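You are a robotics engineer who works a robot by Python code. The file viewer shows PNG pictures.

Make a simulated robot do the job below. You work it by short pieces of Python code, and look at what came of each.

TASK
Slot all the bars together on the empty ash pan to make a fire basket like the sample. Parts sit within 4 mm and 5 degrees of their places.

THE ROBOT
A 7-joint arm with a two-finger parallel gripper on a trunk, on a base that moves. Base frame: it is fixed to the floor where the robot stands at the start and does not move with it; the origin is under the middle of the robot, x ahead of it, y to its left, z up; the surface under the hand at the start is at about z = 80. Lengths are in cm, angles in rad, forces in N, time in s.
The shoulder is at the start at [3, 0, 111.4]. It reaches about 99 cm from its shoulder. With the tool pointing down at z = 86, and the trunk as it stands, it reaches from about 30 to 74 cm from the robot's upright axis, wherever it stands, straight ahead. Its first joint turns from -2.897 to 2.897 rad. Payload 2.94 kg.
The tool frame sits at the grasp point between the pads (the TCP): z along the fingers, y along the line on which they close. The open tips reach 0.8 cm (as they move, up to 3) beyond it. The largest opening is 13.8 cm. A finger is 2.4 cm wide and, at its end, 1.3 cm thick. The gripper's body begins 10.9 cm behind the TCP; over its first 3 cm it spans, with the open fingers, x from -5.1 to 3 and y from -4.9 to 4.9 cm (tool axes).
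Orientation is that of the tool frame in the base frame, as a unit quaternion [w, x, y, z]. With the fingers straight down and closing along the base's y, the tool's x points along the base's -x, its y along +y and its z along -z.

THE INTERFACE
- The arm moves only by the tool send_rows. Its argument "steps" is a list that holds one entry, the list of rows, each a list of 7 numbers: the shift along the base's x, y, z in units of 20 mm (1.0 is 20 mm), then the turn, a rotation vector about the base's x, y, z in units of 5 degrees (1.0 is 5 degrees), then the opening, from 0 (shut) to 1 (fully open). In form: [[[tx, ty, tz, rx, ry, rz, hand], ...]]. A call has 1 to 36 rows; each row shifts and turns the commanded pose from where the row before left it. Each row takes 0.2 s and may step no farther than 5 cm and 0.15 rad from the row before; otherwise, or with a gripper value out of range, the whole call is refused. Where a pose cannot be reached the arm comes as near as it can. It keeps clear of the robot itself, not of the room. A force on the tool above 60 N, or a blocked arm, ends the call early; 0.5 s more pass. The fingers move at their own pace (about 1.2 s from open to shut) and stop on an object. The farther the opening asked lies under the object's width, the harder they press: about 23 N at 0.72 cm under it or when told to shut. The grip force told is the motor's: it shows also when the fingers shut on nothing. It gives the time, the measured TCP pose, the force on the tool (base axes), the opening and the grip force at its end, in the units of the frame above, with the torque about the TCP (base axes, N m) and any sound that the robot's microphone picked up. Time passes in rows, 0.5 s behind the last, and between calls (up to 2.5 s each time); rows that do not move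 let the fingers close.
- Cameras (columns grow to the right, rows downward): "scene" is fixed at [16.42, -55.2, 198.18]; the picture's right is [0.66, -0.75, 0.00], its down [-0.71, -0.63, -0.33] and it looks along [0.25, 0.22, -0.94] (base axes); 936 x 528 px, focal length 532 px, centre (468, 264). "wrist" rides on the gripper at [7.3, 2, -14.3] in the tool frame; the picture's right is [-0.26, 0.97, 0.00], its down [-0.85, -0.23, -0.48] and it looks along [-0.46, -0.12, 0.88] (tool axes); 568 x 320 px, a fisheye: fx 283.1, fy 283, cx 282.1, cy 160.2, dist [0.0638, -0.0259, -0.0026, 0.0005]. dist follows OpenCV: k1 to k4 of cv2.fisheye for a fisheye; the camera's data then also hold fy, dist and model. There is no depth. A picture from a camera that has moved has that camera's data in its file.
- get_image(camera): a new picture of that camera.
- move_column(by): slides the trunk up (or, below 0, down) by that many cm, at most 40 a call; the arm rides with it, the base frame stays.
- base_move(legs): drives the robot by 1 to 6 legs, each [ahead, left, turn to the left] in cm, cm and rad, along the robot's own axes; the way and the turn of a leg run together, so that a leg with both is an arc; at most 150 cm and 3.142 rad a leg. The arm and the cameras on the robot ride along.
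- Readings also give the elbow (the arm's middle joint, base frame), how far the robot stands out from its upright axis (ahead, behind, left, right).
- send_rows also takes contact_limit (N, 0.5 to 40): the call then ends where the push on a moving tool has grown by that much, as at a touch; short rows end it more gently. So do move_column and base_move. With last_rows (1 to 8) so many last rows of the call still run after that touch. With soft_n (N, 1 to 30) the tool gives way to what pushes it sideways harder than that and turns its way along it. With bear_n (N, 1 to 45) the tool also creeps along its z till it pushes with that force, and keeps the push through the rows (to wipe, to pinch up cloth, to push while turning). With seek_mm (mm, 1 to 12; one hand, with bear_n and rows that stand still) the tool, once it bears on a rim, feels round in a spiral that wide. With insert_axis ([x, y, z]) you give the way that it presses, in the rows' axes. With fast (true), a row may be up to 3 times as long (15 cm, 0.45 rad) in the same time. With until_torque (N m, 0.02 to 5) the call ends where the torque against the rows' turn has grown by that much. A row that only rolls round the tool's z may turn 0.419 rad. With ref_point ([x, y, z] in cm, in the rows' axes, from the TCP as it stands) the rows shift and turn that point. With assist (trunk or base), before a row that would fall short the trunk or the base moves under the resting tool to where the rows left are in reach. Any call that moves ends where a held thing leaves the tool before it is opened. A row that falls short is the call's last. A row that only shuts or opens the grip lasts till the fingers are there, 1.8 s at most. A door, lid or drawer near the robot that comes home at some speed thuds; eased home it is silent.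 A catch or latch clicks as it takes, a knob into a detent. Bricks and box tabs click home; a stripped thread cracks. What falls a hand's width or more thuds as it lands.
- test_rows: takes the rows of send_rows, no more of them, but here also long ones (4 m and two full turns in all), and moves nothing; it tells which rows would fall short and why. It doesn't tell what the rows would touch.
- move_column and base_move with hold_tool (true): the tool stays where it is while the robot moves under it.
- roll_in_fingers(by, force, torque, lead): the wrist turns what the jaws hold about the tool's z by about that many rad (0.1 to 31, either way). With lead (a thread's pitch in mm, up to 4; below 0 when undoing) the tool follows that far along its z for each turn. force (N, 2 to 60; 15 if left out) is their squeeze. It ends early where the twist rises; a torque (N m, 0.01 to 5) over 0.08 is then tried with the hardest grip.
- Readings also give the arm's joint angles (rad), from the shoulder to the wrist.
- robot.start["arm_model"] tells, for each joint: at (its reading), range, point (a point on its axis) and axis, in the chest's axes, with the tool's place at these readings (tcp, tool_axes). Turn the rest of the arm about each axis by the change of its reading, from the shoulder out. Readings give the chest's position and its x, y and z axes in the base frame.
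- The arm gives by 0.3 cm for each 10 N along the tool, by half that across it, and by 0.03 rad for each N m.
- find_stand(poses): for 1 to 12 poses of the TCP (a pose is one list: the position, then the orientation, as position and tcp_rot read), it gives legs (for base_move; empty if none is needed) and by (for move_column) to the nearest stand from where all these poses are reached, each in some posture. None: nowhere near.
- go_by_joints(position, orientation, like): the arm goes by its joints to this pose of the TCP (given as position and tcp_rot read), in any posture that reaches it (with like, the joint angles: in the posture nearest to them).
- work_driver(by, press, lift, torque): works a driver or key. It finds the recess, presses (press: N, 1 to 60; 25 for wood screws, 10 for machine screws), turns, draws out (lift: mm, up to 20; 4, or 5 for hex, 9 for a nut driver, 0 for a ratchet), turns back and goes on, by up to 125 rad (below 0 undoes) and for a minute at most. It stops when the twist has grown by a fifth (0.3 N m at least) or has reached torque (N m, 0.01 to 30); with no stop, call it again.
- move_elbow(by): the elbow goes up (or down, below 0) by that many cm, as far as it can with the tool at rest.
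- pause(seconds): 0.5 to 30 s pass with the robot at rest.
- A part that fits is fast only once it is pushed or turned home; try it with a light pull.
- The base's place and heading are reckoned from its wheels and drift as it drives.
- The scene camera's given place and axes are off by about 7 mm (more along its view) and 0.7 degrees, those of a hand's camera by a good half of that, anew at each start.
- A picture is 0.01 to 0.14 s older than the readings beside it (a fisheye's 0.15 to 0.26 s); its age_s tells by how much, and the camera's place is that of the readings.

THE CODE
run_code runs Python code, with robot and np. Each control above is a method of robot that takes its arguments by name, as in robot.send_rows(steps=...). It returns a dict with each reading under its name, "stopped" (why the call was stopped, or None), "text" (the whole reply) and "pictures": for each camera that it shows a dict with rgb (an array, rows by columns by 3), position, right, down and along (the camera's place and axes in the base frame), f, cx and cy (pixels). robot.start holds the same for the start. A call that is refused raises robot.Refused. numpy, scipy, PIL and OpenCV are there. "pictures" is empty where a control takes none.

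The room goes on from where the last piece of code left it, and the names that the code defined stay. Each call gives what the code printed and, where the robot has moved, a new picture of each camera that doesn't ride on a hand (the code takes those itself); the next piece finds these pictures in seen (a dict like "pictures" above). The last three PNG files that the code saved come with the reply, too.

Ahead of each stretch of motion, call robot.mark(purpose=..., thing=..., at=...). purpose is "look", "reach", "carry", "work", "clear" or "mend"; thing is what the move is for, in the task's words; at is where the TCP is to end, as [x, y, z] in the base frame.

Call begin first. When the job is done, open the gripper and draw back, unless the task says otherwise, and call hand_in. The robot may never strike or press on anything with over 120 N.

Request:
begin()

```text
The code runs in /workdir/runs/start0.
time_s: 0.0
position: [26.39, -37.44, 107.68]
tcp_rot: [0.0, -0.001, 1.0, -0.001]
contact_force: [0.1, -0.5, 0.4]
torque: [-0.02, 0.02, -0.05]
opening: 13.8
finger_force: 0.1
joint angles: [0.838, 0.213, -0.204, 1.777, 0.047, 1.155, -1.056]
elbow: [9.69, -8.62, 145.7]
trunk travel left (down, up): [-33.4, 12.0]
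robot x, y, heading: [0.19, -0.05, -0.005]
stands out: [31.5, 28.3, 28.3, 46.9]
chest position: [-0.0, -0.02, 111.25]
chest axes: [[1.0, 0.0, 0.0], [0.0, 1.0, 0.0], [0.0, 0.0, 1.0]]
at 0 s; pictures: scene
```

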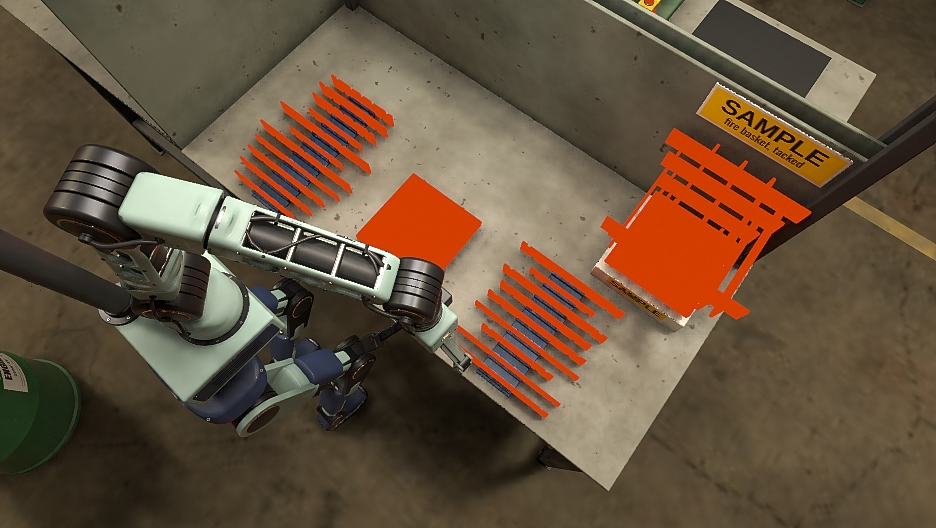

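```python
from PIL import Image
import cv2, json
print(robot.start.keys())
for k,v in robot.start.items():
    if k not in('pictures','text'): print(k,v)
p=robot.start['pictures']['scene']
print({k:v for k,v in p.items() if k!='rgb'})
im=Image.fromarray(p['rgb'])
im.crop((570,70,870,350)).resize((1200,1120),Image.LANCZOS).save('a.png')
im.crop((220,60,490,280)).resize((1215,990),Image.LANCZOS).save('b.png')
w=robot.get_image(camera='wrist')
print(w.keys()); q=w['pictures']['wrist']; print({k:v for k,v in q.items() if k!='rgb'})
Image.fromarray(q['rgb']).resize((1136,640),Image.LANCZOS).save('c.png')
```

```text
dict_keys(['stopped', 'text', 'time_s', 'position', 'tcp_rot', 'contact_force', 'torque', 'opening', 'finger_force', 'joint angles', 'elbow', 'trunk travel left (down, up)', 'robot x, y, heading', 'stands out', 'chest position', 'chest axes', 'pictures', 'arm_model'])
stopped None
time_s 0.0
position [26.39, -37.44, 107.68]
tcp_rot [0.0, -0.001, 1.0, -0.001]
contact_force [0.1, -0.5, 0.4]
torque [-0.02, 0.02, -0.05]
opening 13.8
finger_force 0.1
joint angles [0.838, 0.213, -0.204, 1.777, 0.047, 1.155, -1.056]
elbow [9.69, -8.62, 145.7]
trunk travel left (down, up) [-33.4, 12.0]
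robot x, y, heading [0.19, -0.05, -0.005]
stands out [31.5, 28.3, 28.3, 46.9]
chest position [-0.0, -0.02, 111.25]
chest axes [[1.0, 0.0, 0.0], [0.0, 1.0, 0.0], [0.0, 0.0, 1.0]]
arm_model {'at': [0.83758, 0.21328, -0.2042, 1.77744, 0.04712, 1.15558, -1.05627], 'range': [[-2.86234, 2.86234], [-1.46608, 2.05949], [-2.56563, 2.56563], [0.03491, 2.56563], [-2.86234, 2.86234], [-2.00713, 2.00713], [-3.00197, 3.00197]], 'point': [[3.0, 0.0, -14.0], [3.0, 0.0, 0.0], [4.53, -1.7, 10.56], [9.78, -8.56, 34.47], [15.64, -18.6, 33.08], [26.36, -37.56, 23.48], [26.36, -37.56, 16.48]], 'axis': [[0.0, 0.0, -1.0], [0.7431, 0.6692, 0.0], [0.1417, -0.1573, 0.9773], [0.8602, 0.5081, -0.0429], [0.4503, -0.7966, -0.4034], [0.8705, 0.4921, 0.0001], [0.0001, 0.0, -1.0]], 'slides': [False, False, False, False, False, False, False], 'tcp': [26.36, -37.56, -3.72], 'tool_axes': [[-1.0, 0.0, -0.0001], [0.0, 1.0, 0.0], [0.0001, 0.0, -1.0]]}
{'position': array([ 16.42, -55.2 , 198.18]), 'right': array([ 0.6627, -0.7489,  0.    ]), 'down': array([-0.7075, -0.626 , -0.328 ]), 'along': array([ 0.2456,  0.2173, -0.9447]), 'f': 531.6, 'cx': 468.0, 'cy': 264.0, 'age_s': 0.042}
dict_keys(['stopped', 'text', 'taken', 'pictures'])
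{'position': array([ 19.15, -35.56, 121.93]), 'right': array([2.621e-01, 9.651e-01, 6.000e-04]), 'down': array([ 0.8487, -0.2308,  0.4758]), 'along': array([ 0.4594, -0.1242, -0.8795]), 'f': 283.1, 'cx': 282.1, 'cy': 160.2, 'fy': 283.0, 'dist': array([ 0.0638, -0.0259, -0.0026,  0.0005]), 'model': 'fisheye', 'age_s': 0.168}
at 0 s; pictures: a.png, b.png, c.png
```

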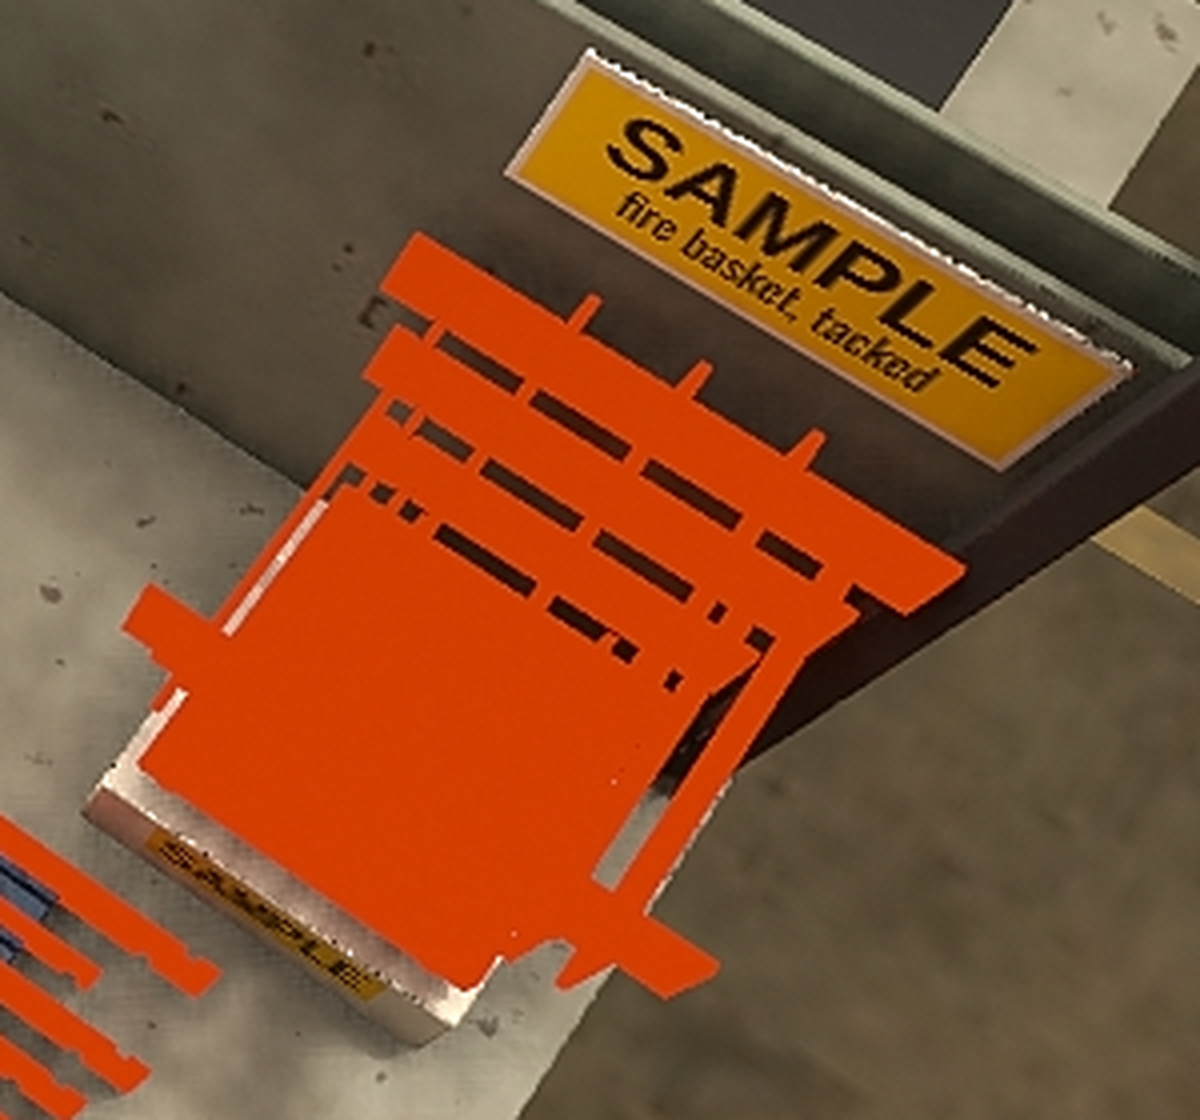

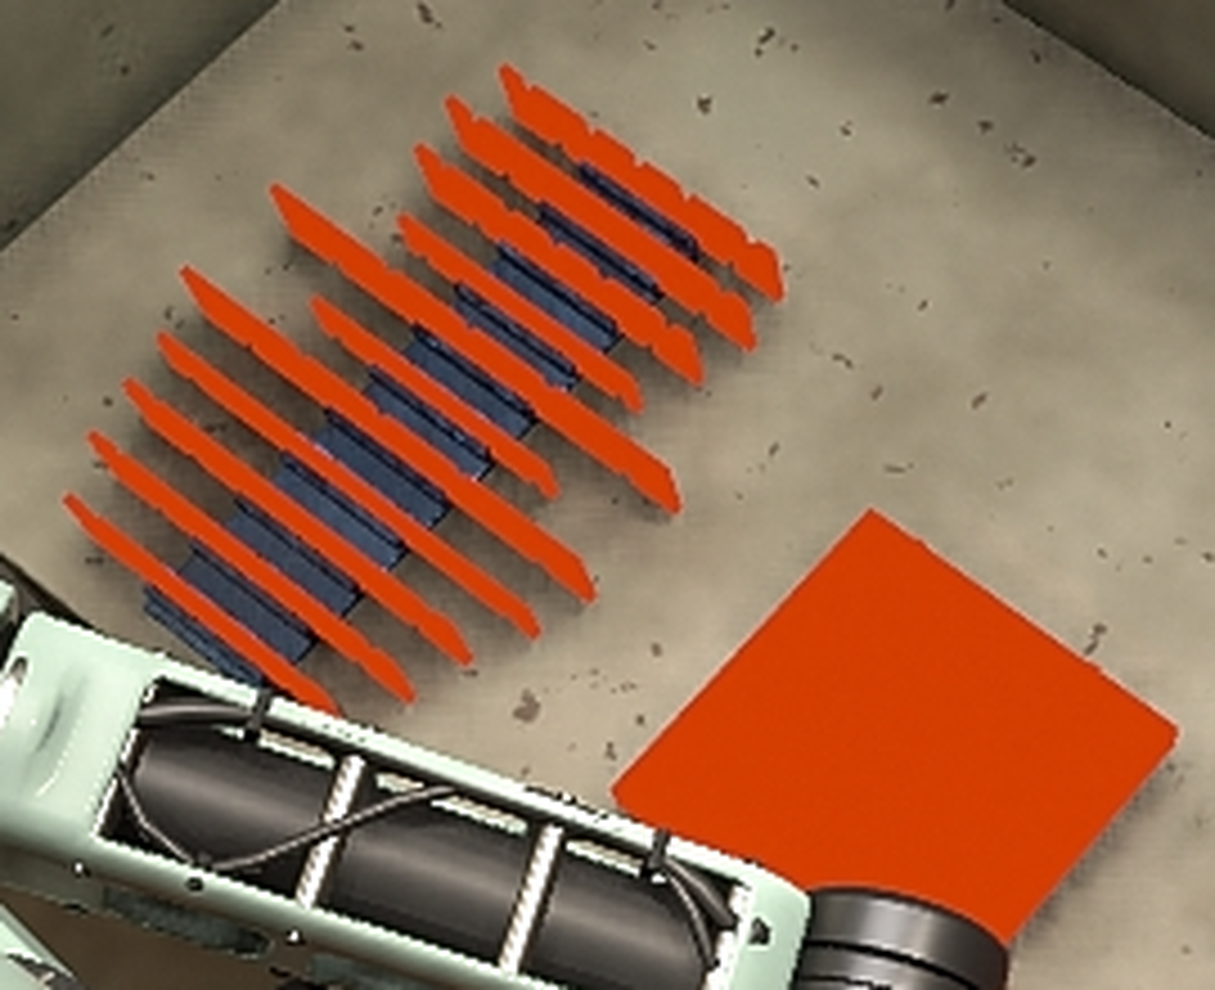

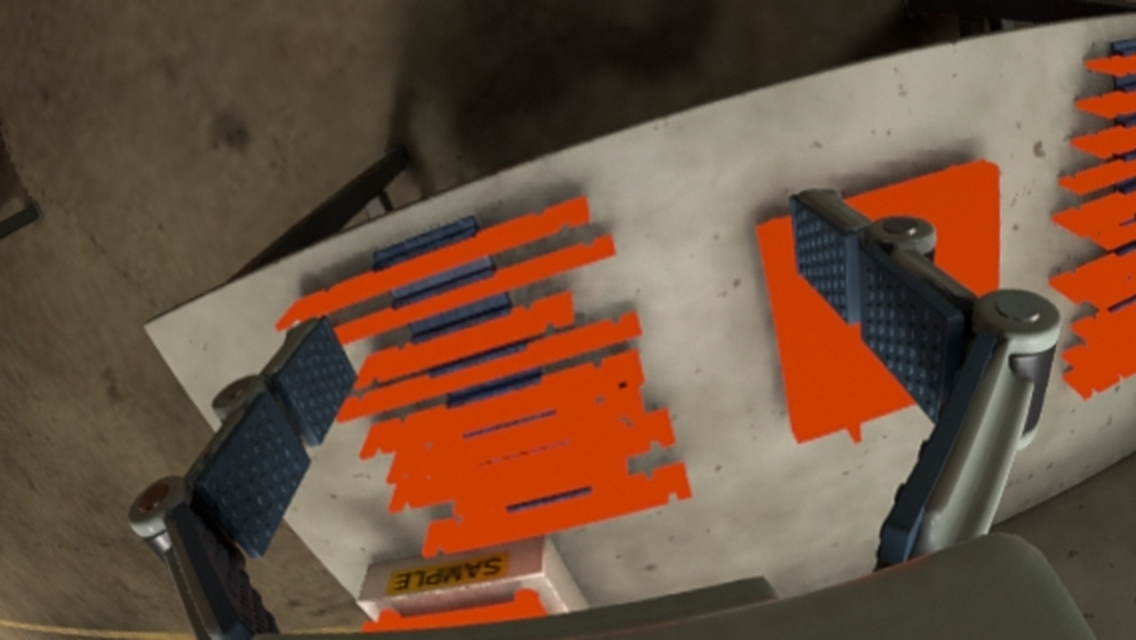

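```python
S0=robot.start['pictures']['scene']
W0=q
rgb=S0['rgb'].astype(float)
print(rgb[215:222,410:416].mean((0,1)), rgb[215:222,410:416].std((0,1)))
print(rgb[240:260,650:680].mean((0,1)), rgb[240:260,650:680].std((0,1)))
acc=[]
for i in range(12):
    acc.append(robot.get_image(camera='scene')['pictures']['scene']['rgb'].astype(float))
A=np.mean(acc,0)
print(np.std(acc,0).mean())
def stretch(A,c,g=8):
    return np.clip((A-c)*g+128,0,255).astype(np.uint8)
c=A[240:260,650:680].mean((0,1))
st=stretch(A,c,12)
Image.fromarray(st).crop((570,70,870,350)).resize((1200,1120),Image.LANCZOS).save('a.png')
Image.fromarray(st).crop((220,60,490,280)).resize((1215,990),Image.LANCZOS).save('b.png')
Image.fromarray(A.astype(np.uint8)).crop((440,220,650,430)).resize((1260,1260),Image.LANCZOS).save('c.png')
```

```text
[212.47619048  61.42857143   0.30952381] [0.76339141 0.79110703 0.51121216]
[212.08833333  61.40166667   0.31833333] [0.8188593  0.79183156 0.51671774]
0.7412640562348783
at 0 s; pictures: a.png, b.png, c.png
```

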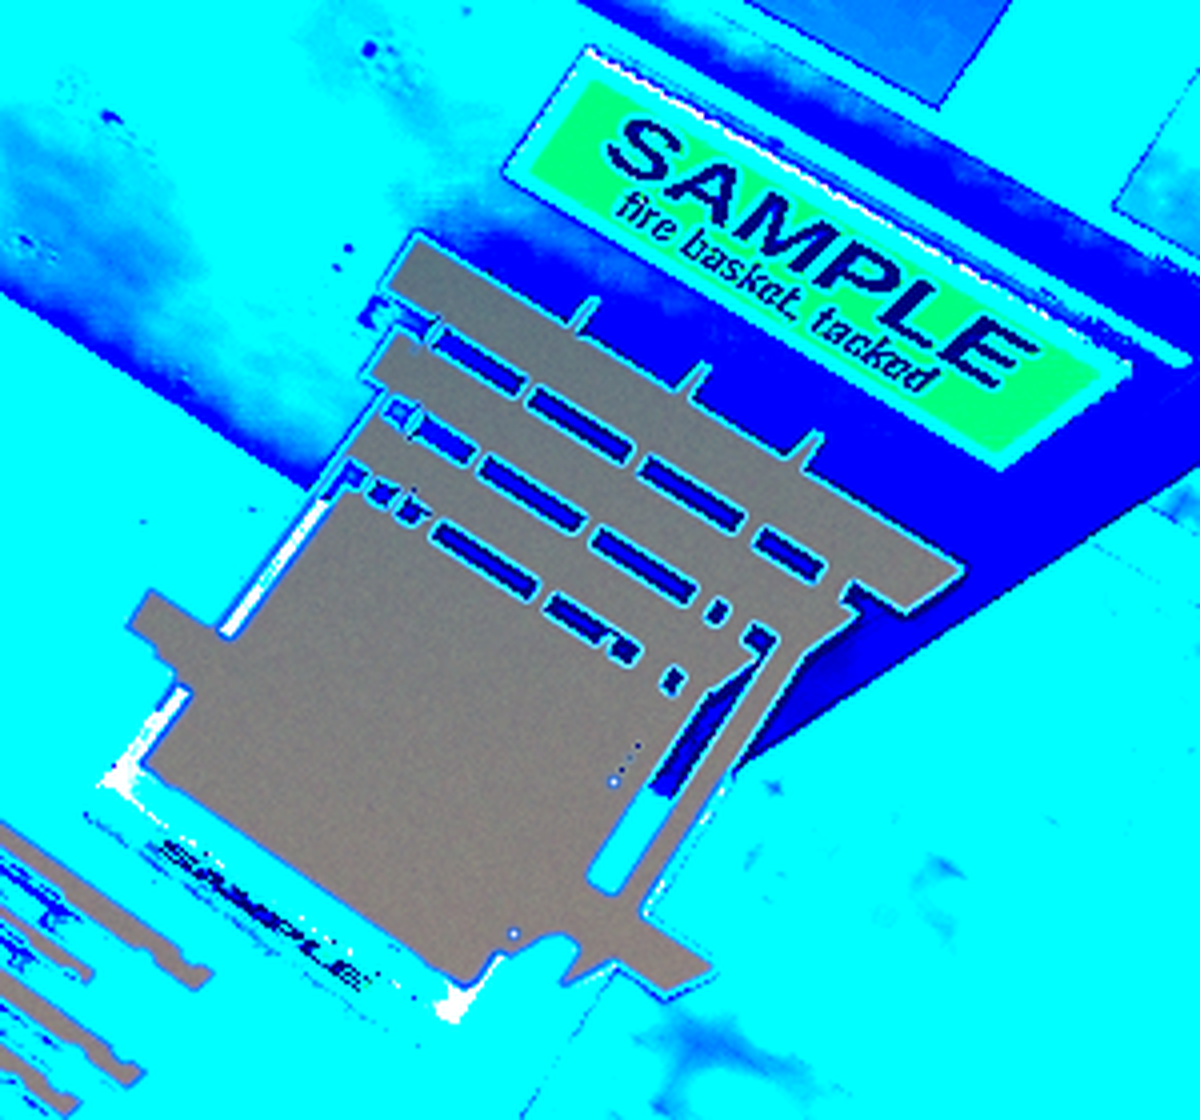

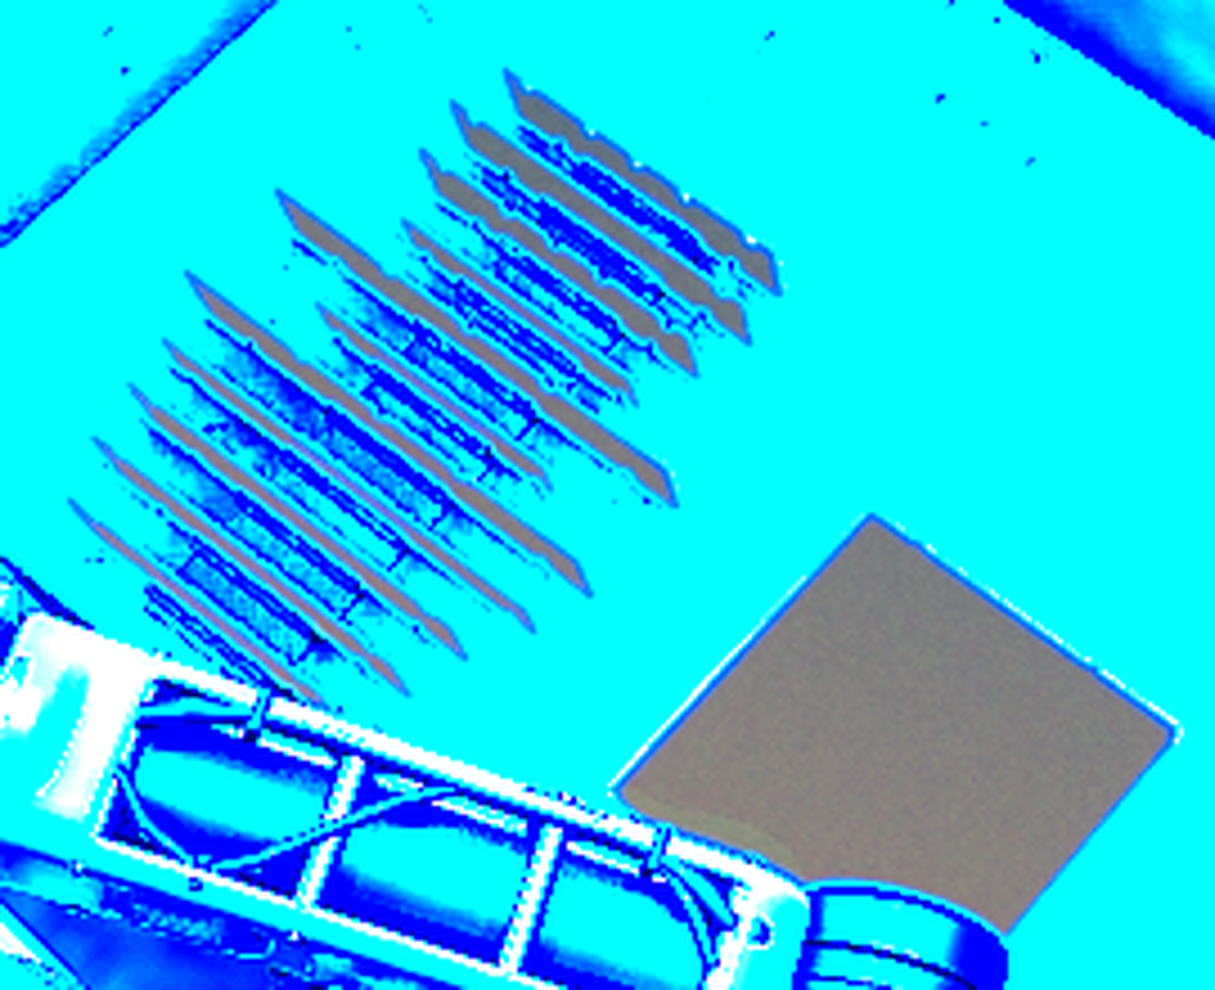

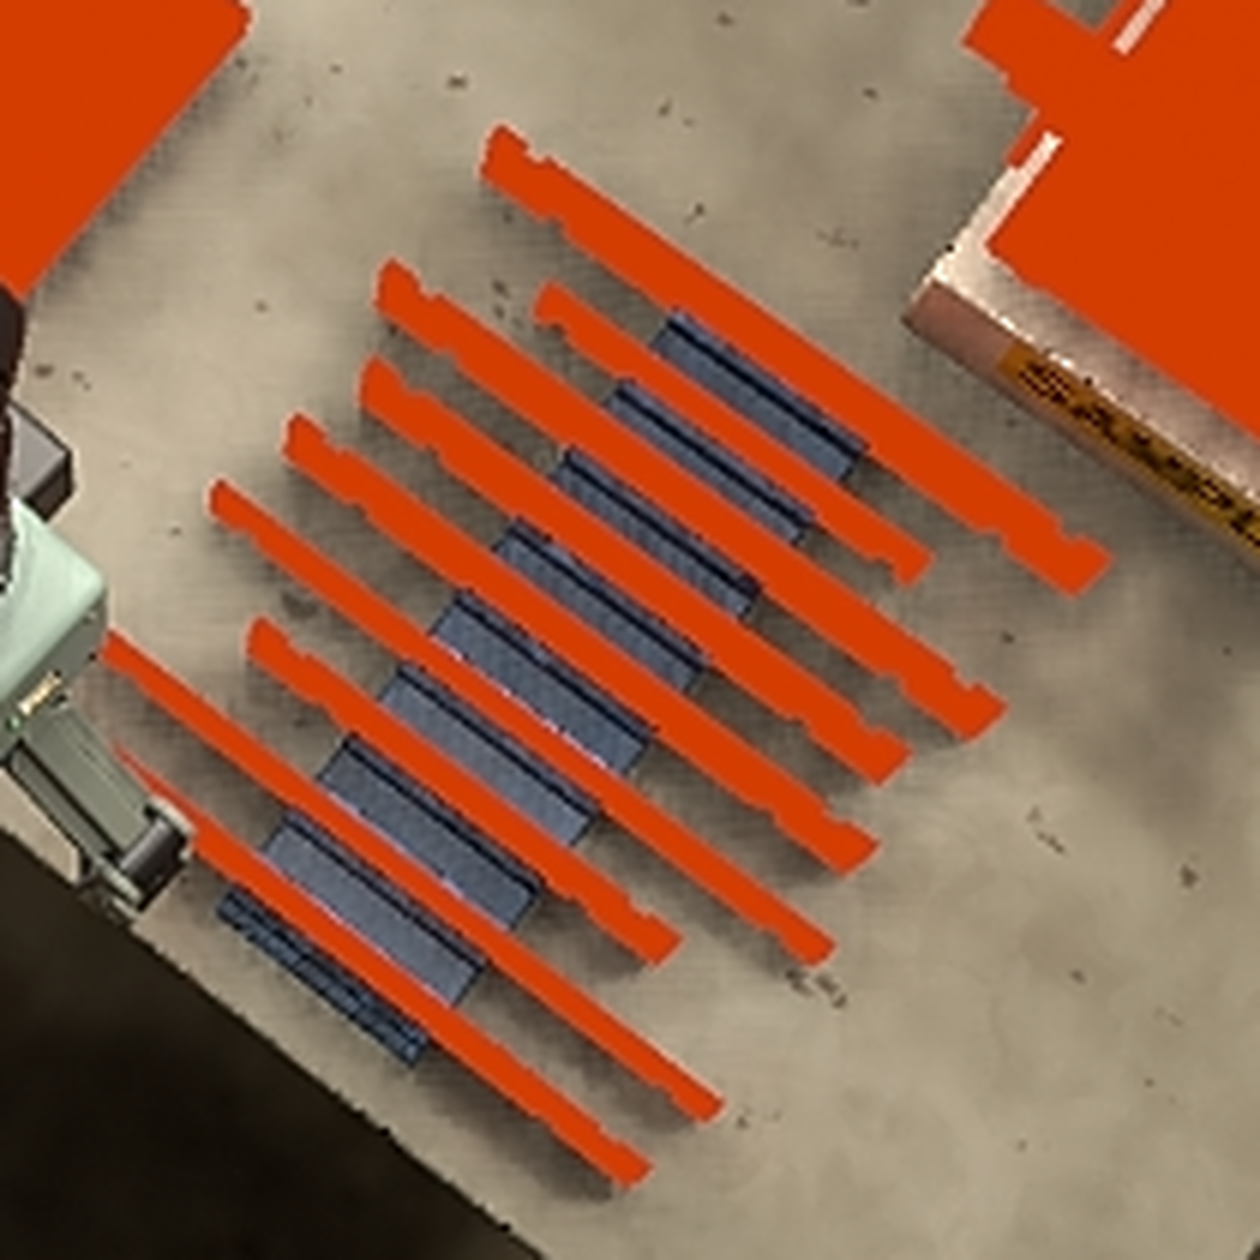

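```python
from scipy.spatial.transform import Rotation as Rot
def proj(cam,P):
    P=np.asarray(P,float); d=P-cam['position']
    x=d@cam['right']; y=d@cam['down']; z=d@cam['along']
    if cam.get('model')=='fisheye':
        r=np.hypot(x,y); th=np.arctan2(r,z); k=cam['dist']; t2=th*th
        thd=th*(1+t2*(k[0]+t2*(k[1]+t2*(k[2]+t2*k[3]))))
        s=thd/np.maximum(r,1e-9)
        return np.stack([cam['cx']+cam['f']*x*s,cam['cy']+cam['fy']*y*s],-1)
    return np.stack([cam['cx']+cam['f']*x/z,cam['cy']+cam['f']*y/z],-1)
def ray(cam,uv):
    uv=np.asarray(uv,float)
    if cam.get('model')=='fisheye':
        a=(uv[...,0]-cam['cx'])/cam['f']; b=(uv[...,1]-cam['cy'])/cam['fy']
        thd=np.hypot(a,b); th=thd.copy(); k=cam['dist']
        for i in range(20):
            t2=th*th
            th=thd/(1+t2*(k[0]+t2*(k[1]+t2*(k[2]+t2*k[3]))))
        s=np.sin(th)/np.maximum(thd,1e-9)
        x,y,z=a*s,b*s,np.cos(th)
    else:
        x=(uv[...,0]-cam['cx'])/cam['f']; y=(uv[...,1]-cam['cy'])/cam['f']; z=np.ones_like(x)
    d=x[...,None]*cam['right']+y[...,None]*cam['down']+z[...,None]*cam['along']
    return d/np.linalg.norm(d,axis=-1,keepdims=True)
def hit(cam,uv,z=80,ax=2):
    d=ray(cam,uv); t=(z-cam['position'][ax])/d[...,ax]
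    return cam['position']+d*t[...,None]
def warp(cam,o,eu,ev,nu,nv,img=None,interp=cv2.INTER_CUBIC):
    U,V=np.meshgrid(np.arange(nu),np.arange(nv))
    P=np.array(o)+U[...,None]*np.array(eu)+V[...,None]*np.array(ev)
    uv=proj(cam,P).astype(np.float32)
    im=cam['rgb'] if img is None else img
    return cv2.remap(im,uv[...,0],uv[...,1],interp)
def topview(cam,x0,x1,y0,y1,z,s=10,grid=5,img=None):
    # up = +x, left = +y
    im=warp(cam,[x1,y1,z],[0,-1/s,0],[-1/s,0,0],int((y1-y0)*s),int((x1-x0)*s),img).copy()
    if grid:
        for x in np.arange(np.ceil(x0/grid)*grid,x1,grid):
            v=int(round((x1-x)*s)); cv2.line(im,(0,v),(12,v),(255,255,0),1); cv2.putText(im,'%g'%x,(14,v+4),0,0.4,(255,255,0),1)
            for y in np.arange(np.ceil(y0/grid)*grid,y1,grid):
                cv2.circle(im,(int(round((y1-y)*s)),v),1,(0,255,255),-1)
        for y in np.arange(np.ceil(y0/grid)*grid,y1,grid):
            u=int(round((y1-y)*s)); cv2.line(im,(u,0),(u,12),(255,255,0),1); cv2.putText(im,'%g'%y,(u-10,24),0,0.4,(255,255,0),1)
    return im
S0=dict(S0); S0['rgb']=np.round(A).astype(np.uint8)
Image.fromarray(topview(S0,20,115,-85,55,80,11)).save('a.png')
Image.fromarray(topview(W0,20,115,-85,55,80,11)).save('b.png')
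```

```text
at 0 s; pictures: a.png, b.png
```

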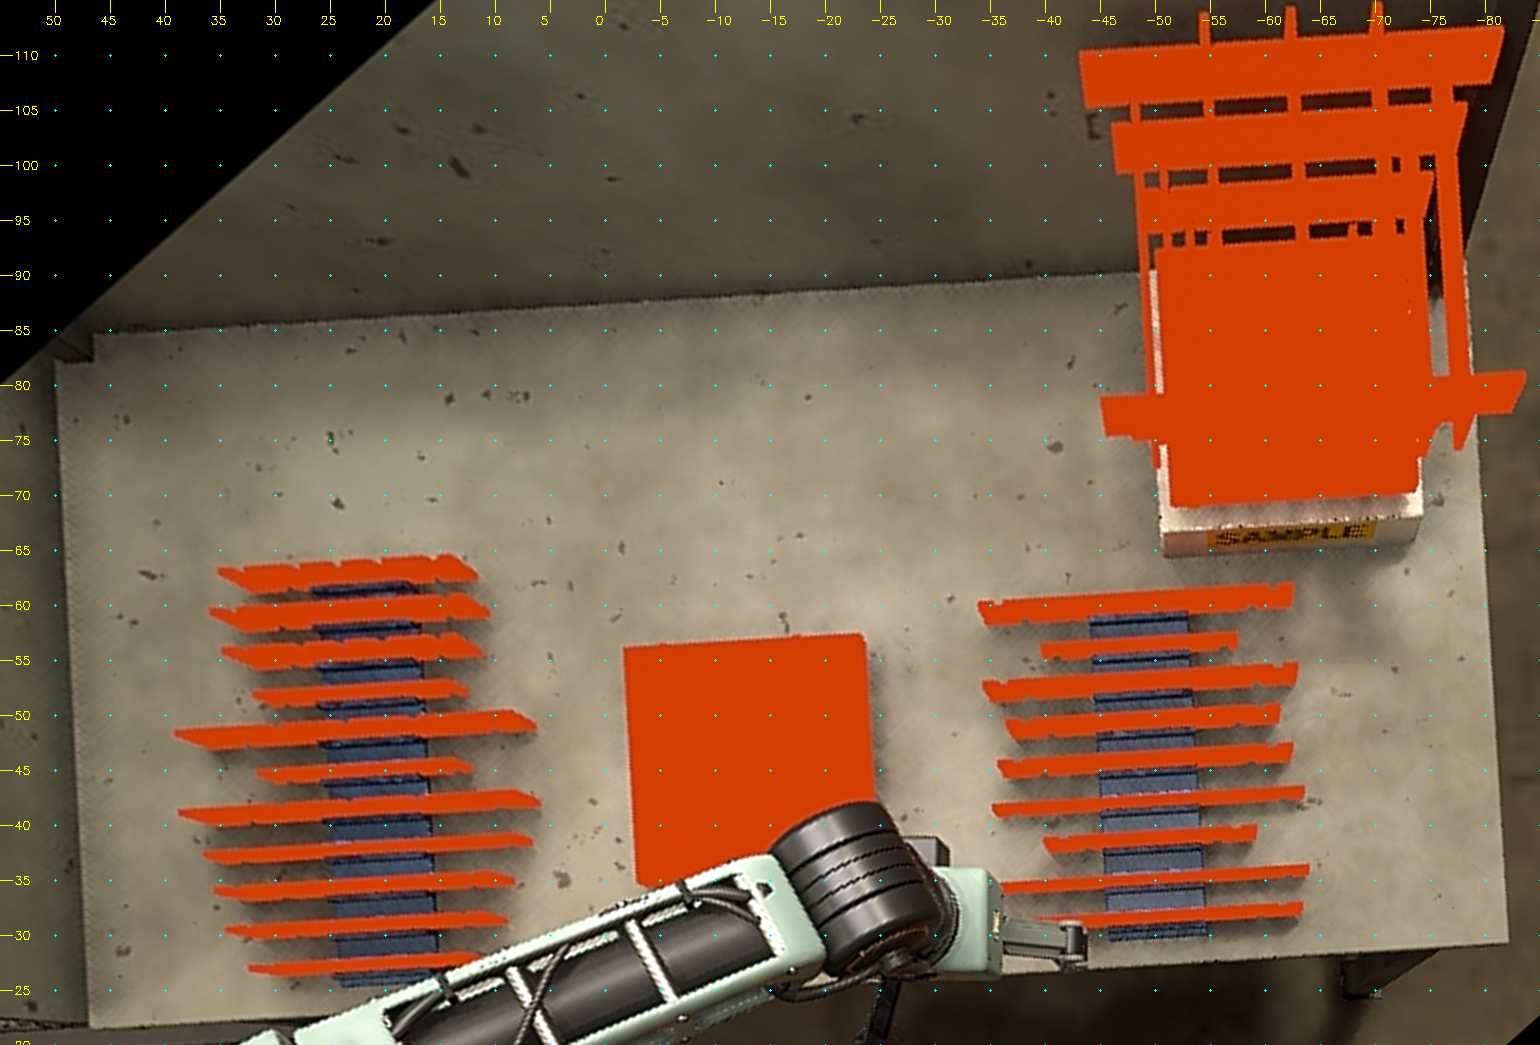

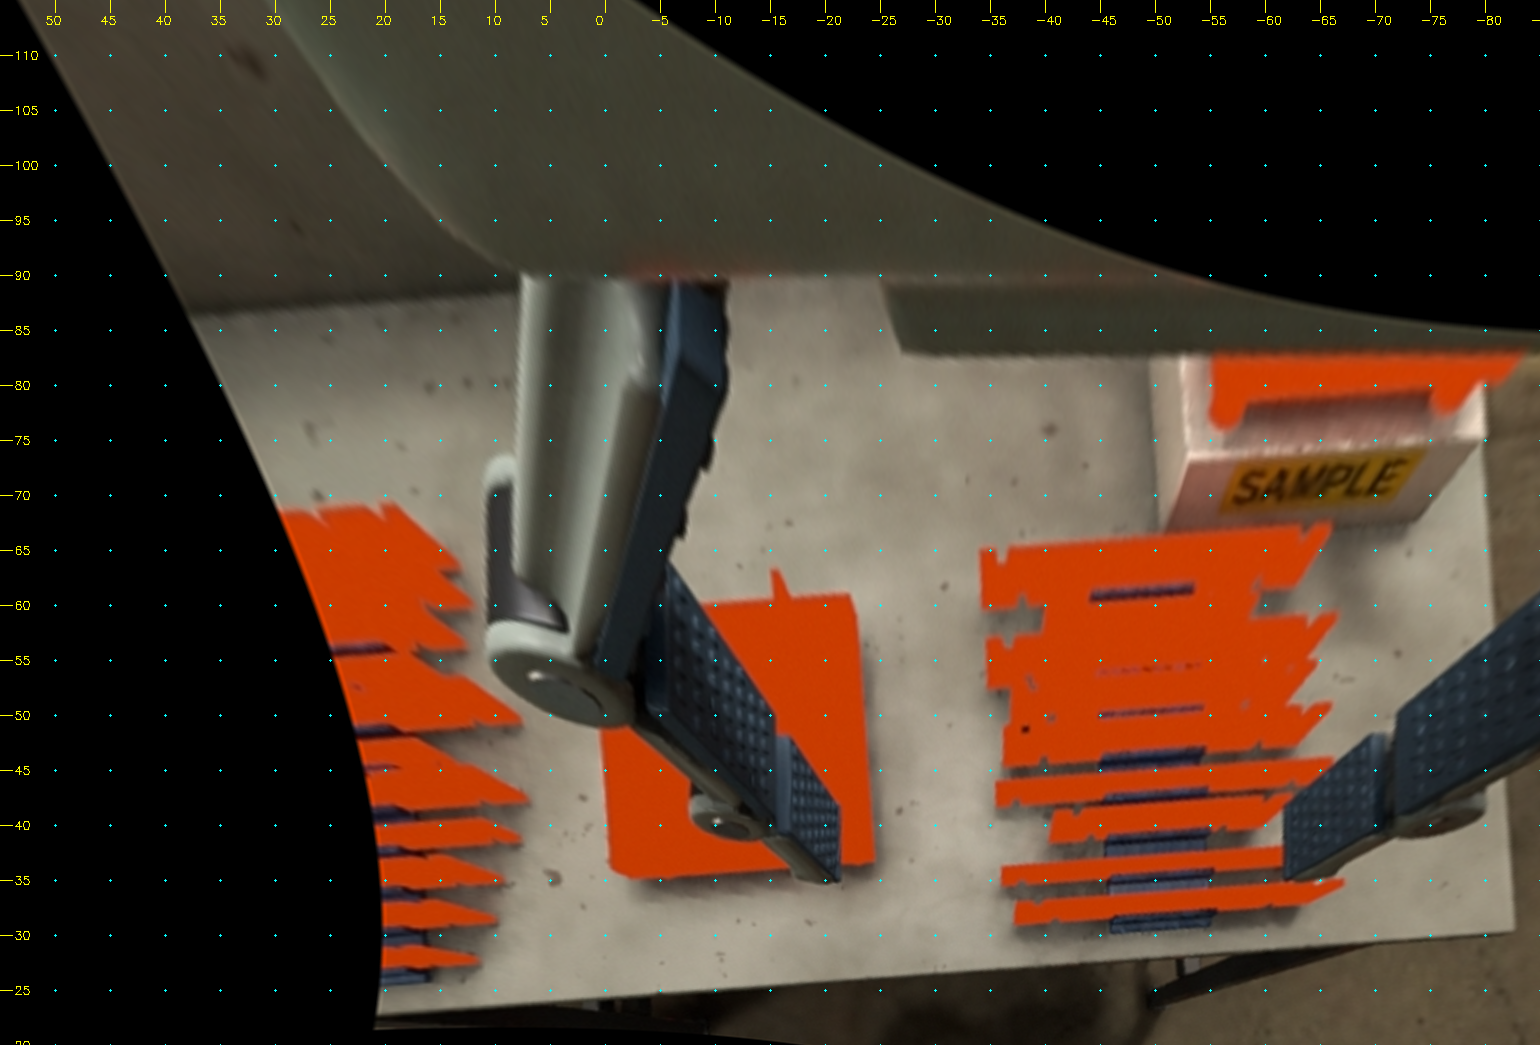

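```python
def orange(rgb):
    r=rgb.astype(float)
    # soft mask: red minus blue/green
    return np.clip(((r[...,0]-r[...,1])-12)/(150-12),0,1)
a=topview(S0,24,68,2,44,80,28,grid=2); Image.fromarray(a).save('a.png')
a=topview(S0,26,66,-68,-30,80,30,grid=2); Image.fromarray(a).save('b.png')
a=topview(S0,60,118,-88,-40,80,22,grid=2); Image.fromarray(a).save('c.png')
```

```text
at 0 s; pictures: a.png, b.png, c.png
```

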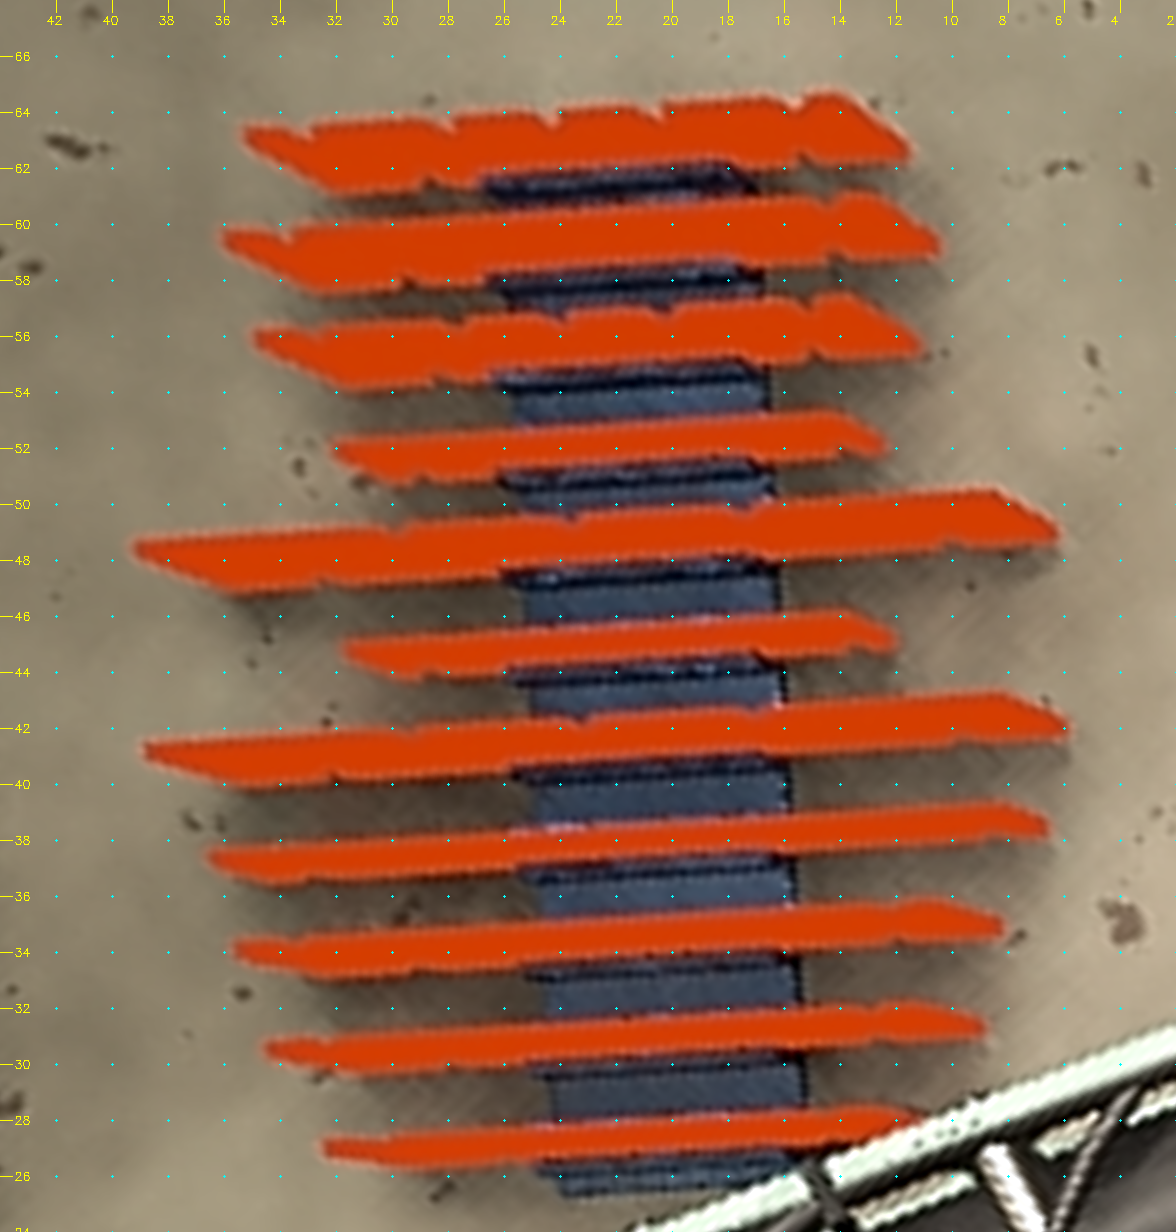

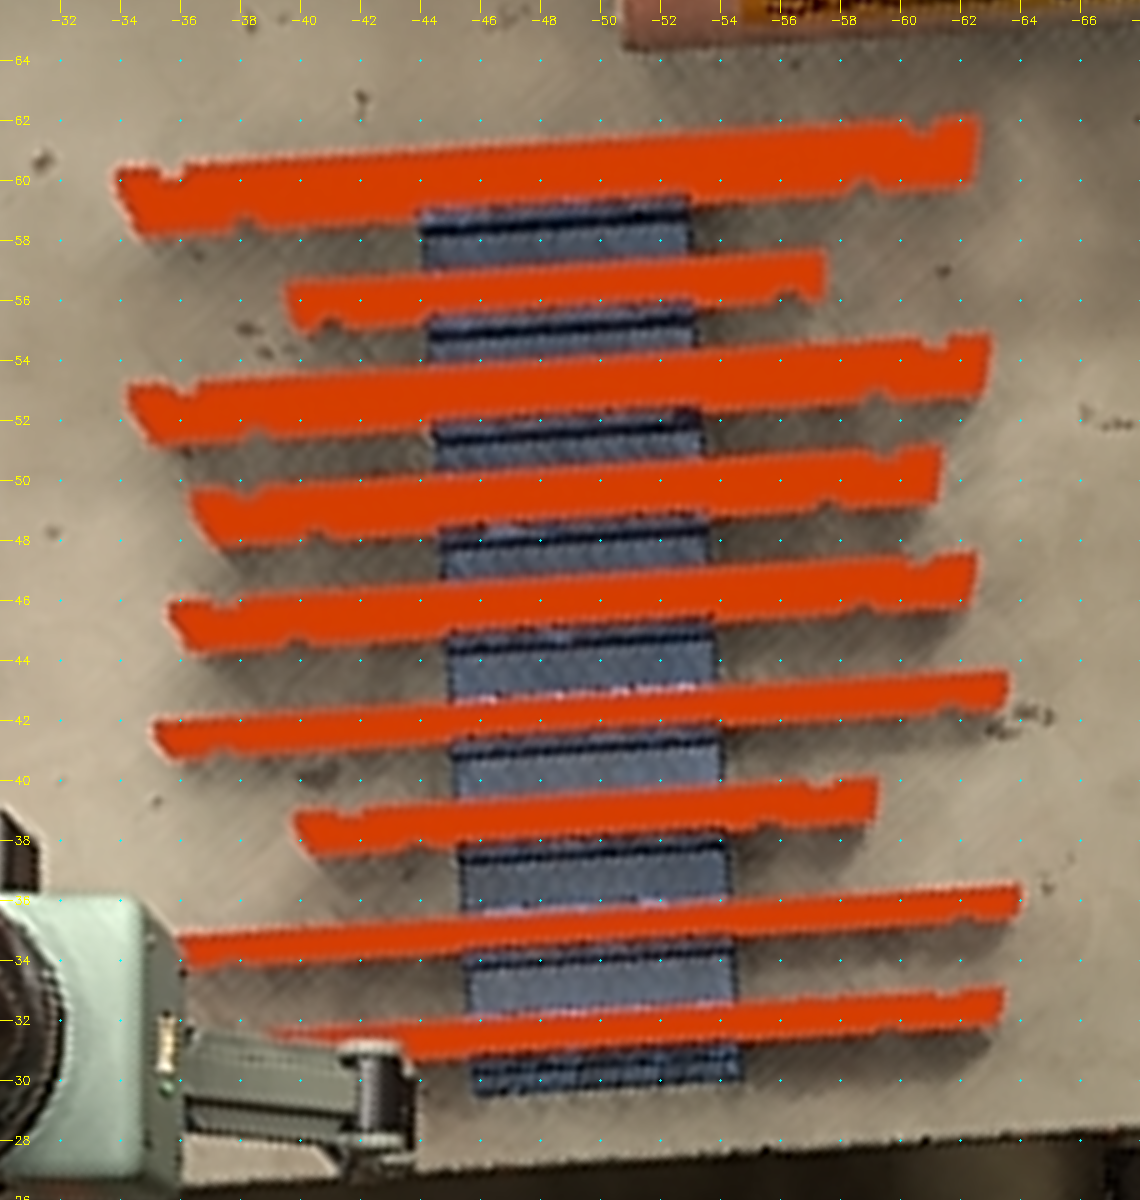

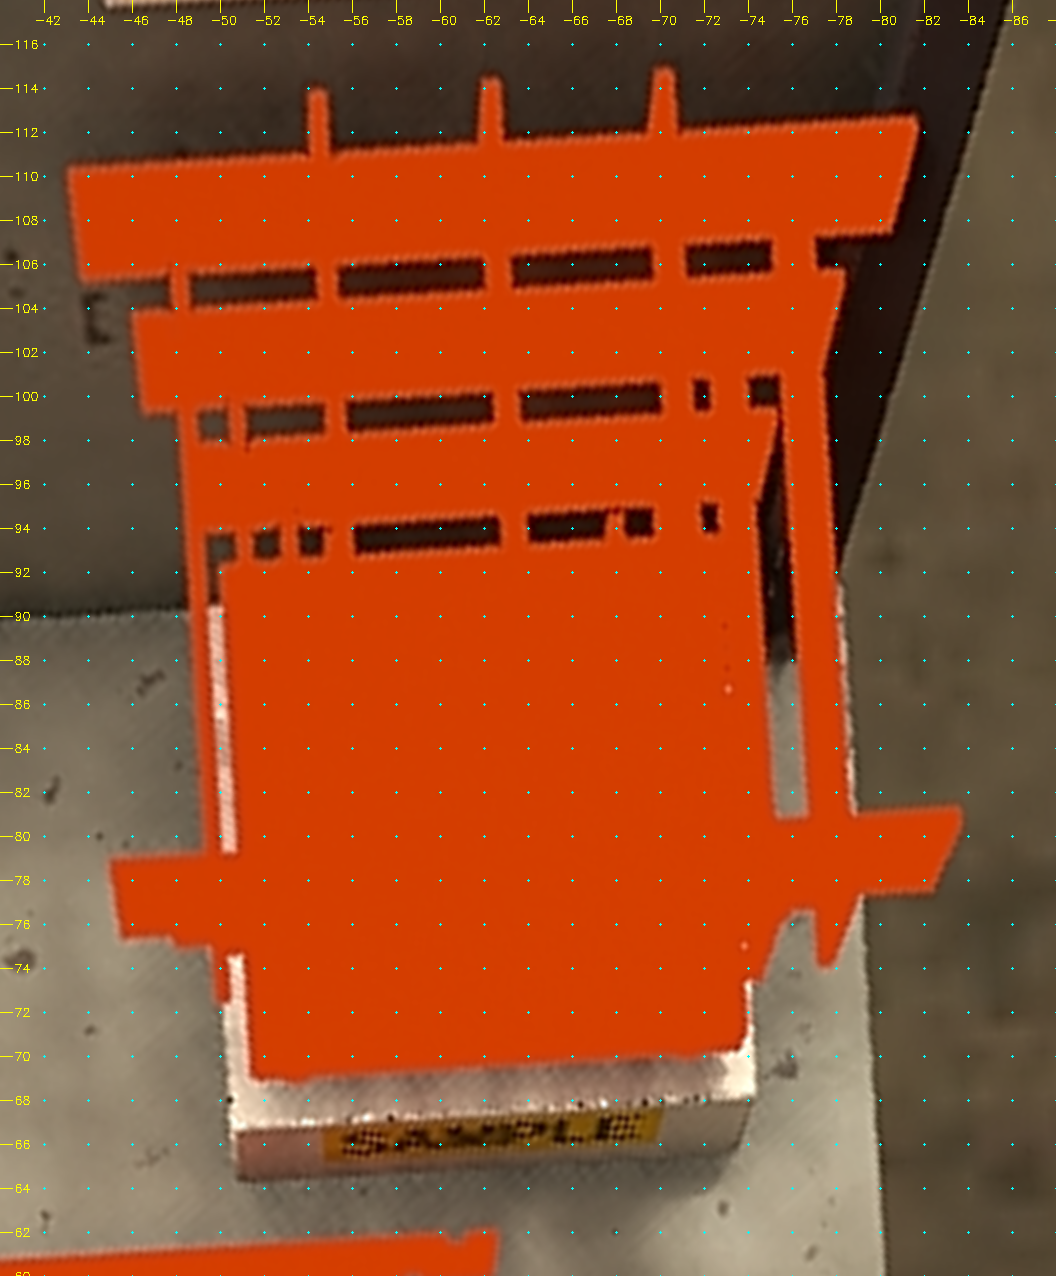

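```python
R_DOWN=np.array([[-1,0,0],[0,1,0],[0,0,-1.]])
def Rz(d): return Rot.from_euler('z',d,degrees=True).as_matrix()
def Ry(d): return Rot.from_euler('y',d,degrees=True).as_matrix()
def Rx(d): return Rot.from_euler('x',d,degrees=True).as_matrix()
def Rtool(yaw,pitch=0,roll=0): return Rz(yaw)@Ry(-pitch)@Rx(roll)@R_DOWN
def quat(R):
    x,y,z,w=Rot.from_matrix(R).as_quat(); return [float(w),float(x),float(y),float(z)]
def q2R(q): return Rot.from_quat([q[1],q[2],q[3],q[0]]).as_matrix()
poses=[[58.5,-48.3,85]+quat(Rtool(92.5)),[31,-50,85]+quat(Rtool(92.5)),[61,22,85]+quat(Rtool(92.5)),[26.5,20,85]+quat(Rtool(92.5)),
       [33,-13,110]+quat(Rtool(92.5)),[57,-12,110]+quat(Rtool(92.5)),[45,-24,108]+quat(Rtool(2.5)),[45,0,108]+quat(Rtool(2.5)),[38,-13,86]+quat(Rtool(92.5))]
r=robot.find_stand(poses=poses); print(r['text'])
r=robot.find_stand(poses=[[p[0],p[1]+12]+p[2:] for p in poses]); print(r['text'])
r=robot.test_rows(steps=[[[16,-5.5,-5,0,0,18,0.2],[0,0,-6,0,0,0,0.2]]]); print(r['text'])
```

```text
legs: [[7.5, -7.5, 0.0]]
by: 0.0
legs: [[7.5, 0.0, 0.0]]
by: 0.0
would fall short: row 1, 2 (row 1: the arm is stretched; short by 4.3 cm and 0.192 rad; no clear posture reaches the last pose from here; it does with the base 7.1 cm ahead and -7.1 to the left; it does with the tool turned by [0.0, -0.524, 0.0] rad about the base axes; with assist the robot looks for a place from which the rows are in reach)
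at 0 s; pictures: scene
```

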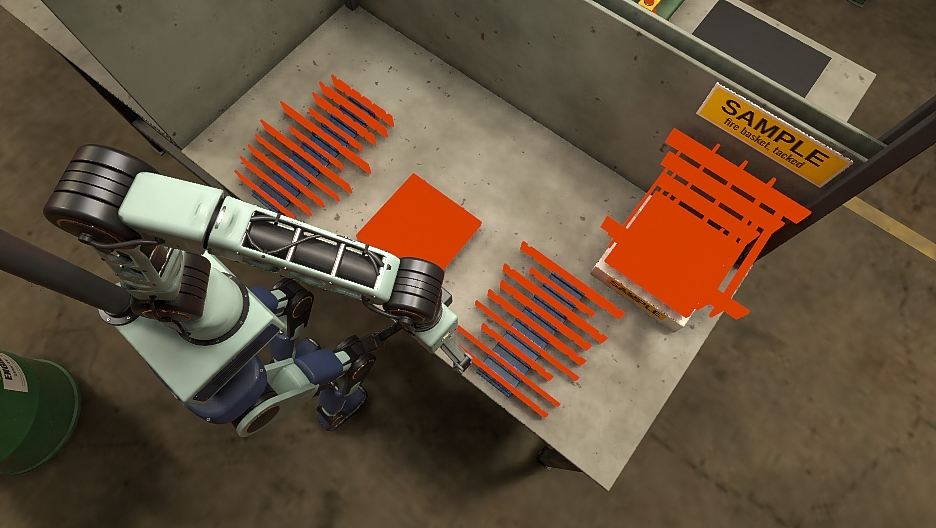

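```python
def test_seq(seq,p0,R0):
    rows=[];p=np.array(p0,float);R=R0
    for P,Rn in seq:
        rv=Rot.from_matrix(Rn@R.T).as_rotvec(degrees=True)/5
        rows.append(list((np.array(P)-p)/2)+list(rv)+[0.2]); p=np.array(P,float);R=Rn
    return robot.test_rows(steps=[[[float(v) for v in r] for r in rows]])['text']
p0=robot.start['position']
for st in [(0,-12),(3,-11),(5,-10)]:
    o=np.array([st[0],st[1],0.])
    for seq in ([([58.5,-48.3,95],92.5),([58.5,-48.3,84],92.5),([58.5,-48.3,108],92.5),([45,-24,110],2.5)],
                [([45,-12,100],92.5),([61,22,95],92.5),([61,22,84],92.5),([61,22,105],92.5),([26.5,20,84],92.5)],
                [([38,-13,100],92.5),([38,-13,86],92.5),([33,-13,104],92.5),([33,-13,114],92.5),([45,-12,114],2.5)]):
        print(st,test_seq([(np.array(P)-o,Rtool(y)) for P,y in seq],p0,R_DOWN))
```

```text
(0, -12) every row is in reach
(0, -12) every row is in reach
(0, -12) every row is in reach
(3, -11) every row is in reach
(3, -11) every row is in reach
(3, -11) every row is in reach
(5, -10) every row is in reach
(5, -10) every row is in reach
(5, -10) every row is in reach
at 0 s; pictures: scene
```

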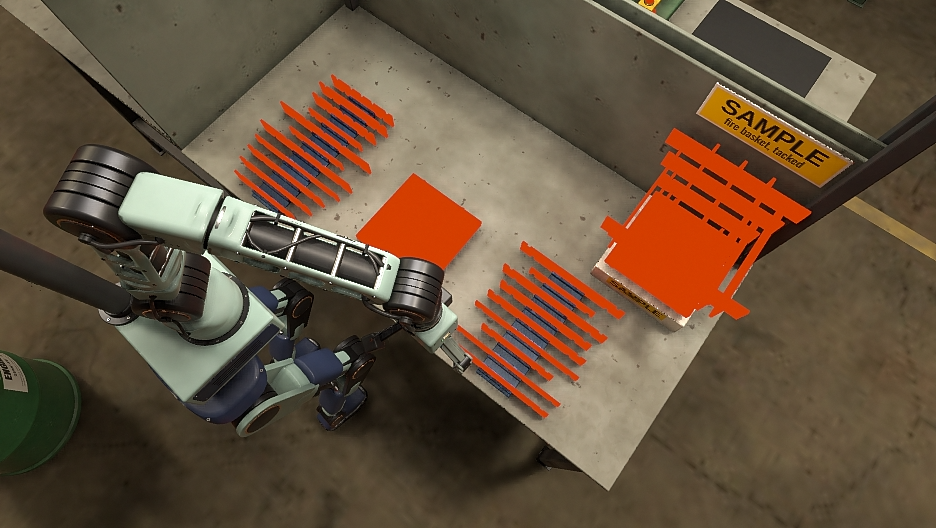

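```python
import pickle
ST={'r':robot.start}
LOG=[]
VIEWS={}
def upd(r):
    ST['r']=r; LOG.append({k:v for k,v in r.items() if k not in('pictures',)}); return r
def pos(): return np.array(ST['r']['position'],float)
def rot(): return q2R(ST['r']['tcp_rot'])
def snap(name,n=4,camera='wrist'):
    ims=[]
    for i in range(n):
        q=robot.get_image(camera=camera)['pictures'][camera]; ims.append(q['rgb'].astype(np.float32))
    c=dict(q); c['rgb']=np.round(np.mean(ims,0)).astype(np.uint8); c['tcp']=pos(); c['R']=rot(); c['opening']=ST['r']['opening']; c['q']=ST['r']['joint angles']
    VIEWS[name]=c; return c
def show(c,fn,s=2.5):
    im=Image.fromarray(c['rgb']); im.resize((int(im.width*s),int(im.height*s)),Image.LANCZOS).save(fn)
def brief(r):
    print({k:r.get(k) for k in('stopped','time_s','position','tcp_rot','contact_force','torque','opening','finger_force')})
W0=snap('w0'); VIEWS['s0']=S0
robot.mark(purpose='reach',thing='bars in the right rack',at=[28.4,-49.4,107.7])
r=upd(robot.base_move(legs=[[2,-12,0]])); print(r['text'])
c=snap('w1'); show(c,'a.png')
```

```text
time_s: 1.8
position: [28.3, -49.73, 107.72]
tcp_rot: [0.0, -0.001, 1.0, -0.001]
contact_force: [0.2, -1.2, 0.4]
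torque: [-0.01, 0.02, 0.02]
opening: 13.8
finger_force: 0.0
joint angles: [0.838, 0.213, -0.204, 1.777, 0.047, 1.155, -1.056]
elbow: [11.73, -20.8, 145.82]
trunk travel left (down, up): [-33.4, 12.0]
robot x, y, heading: [2.09, -12.24, -0.0]
stands out: [31.4, 28.3, 28.3, 46.8]
chest position: [1.88, -12.2, 111.3]
chest axes: [[1.0, 0.002, 0.0001], [-0.002, 1.0, -0.0001], [-0.0001, 0.0001, 1.0]]
at 2 s; pictures: scene, a.png
```

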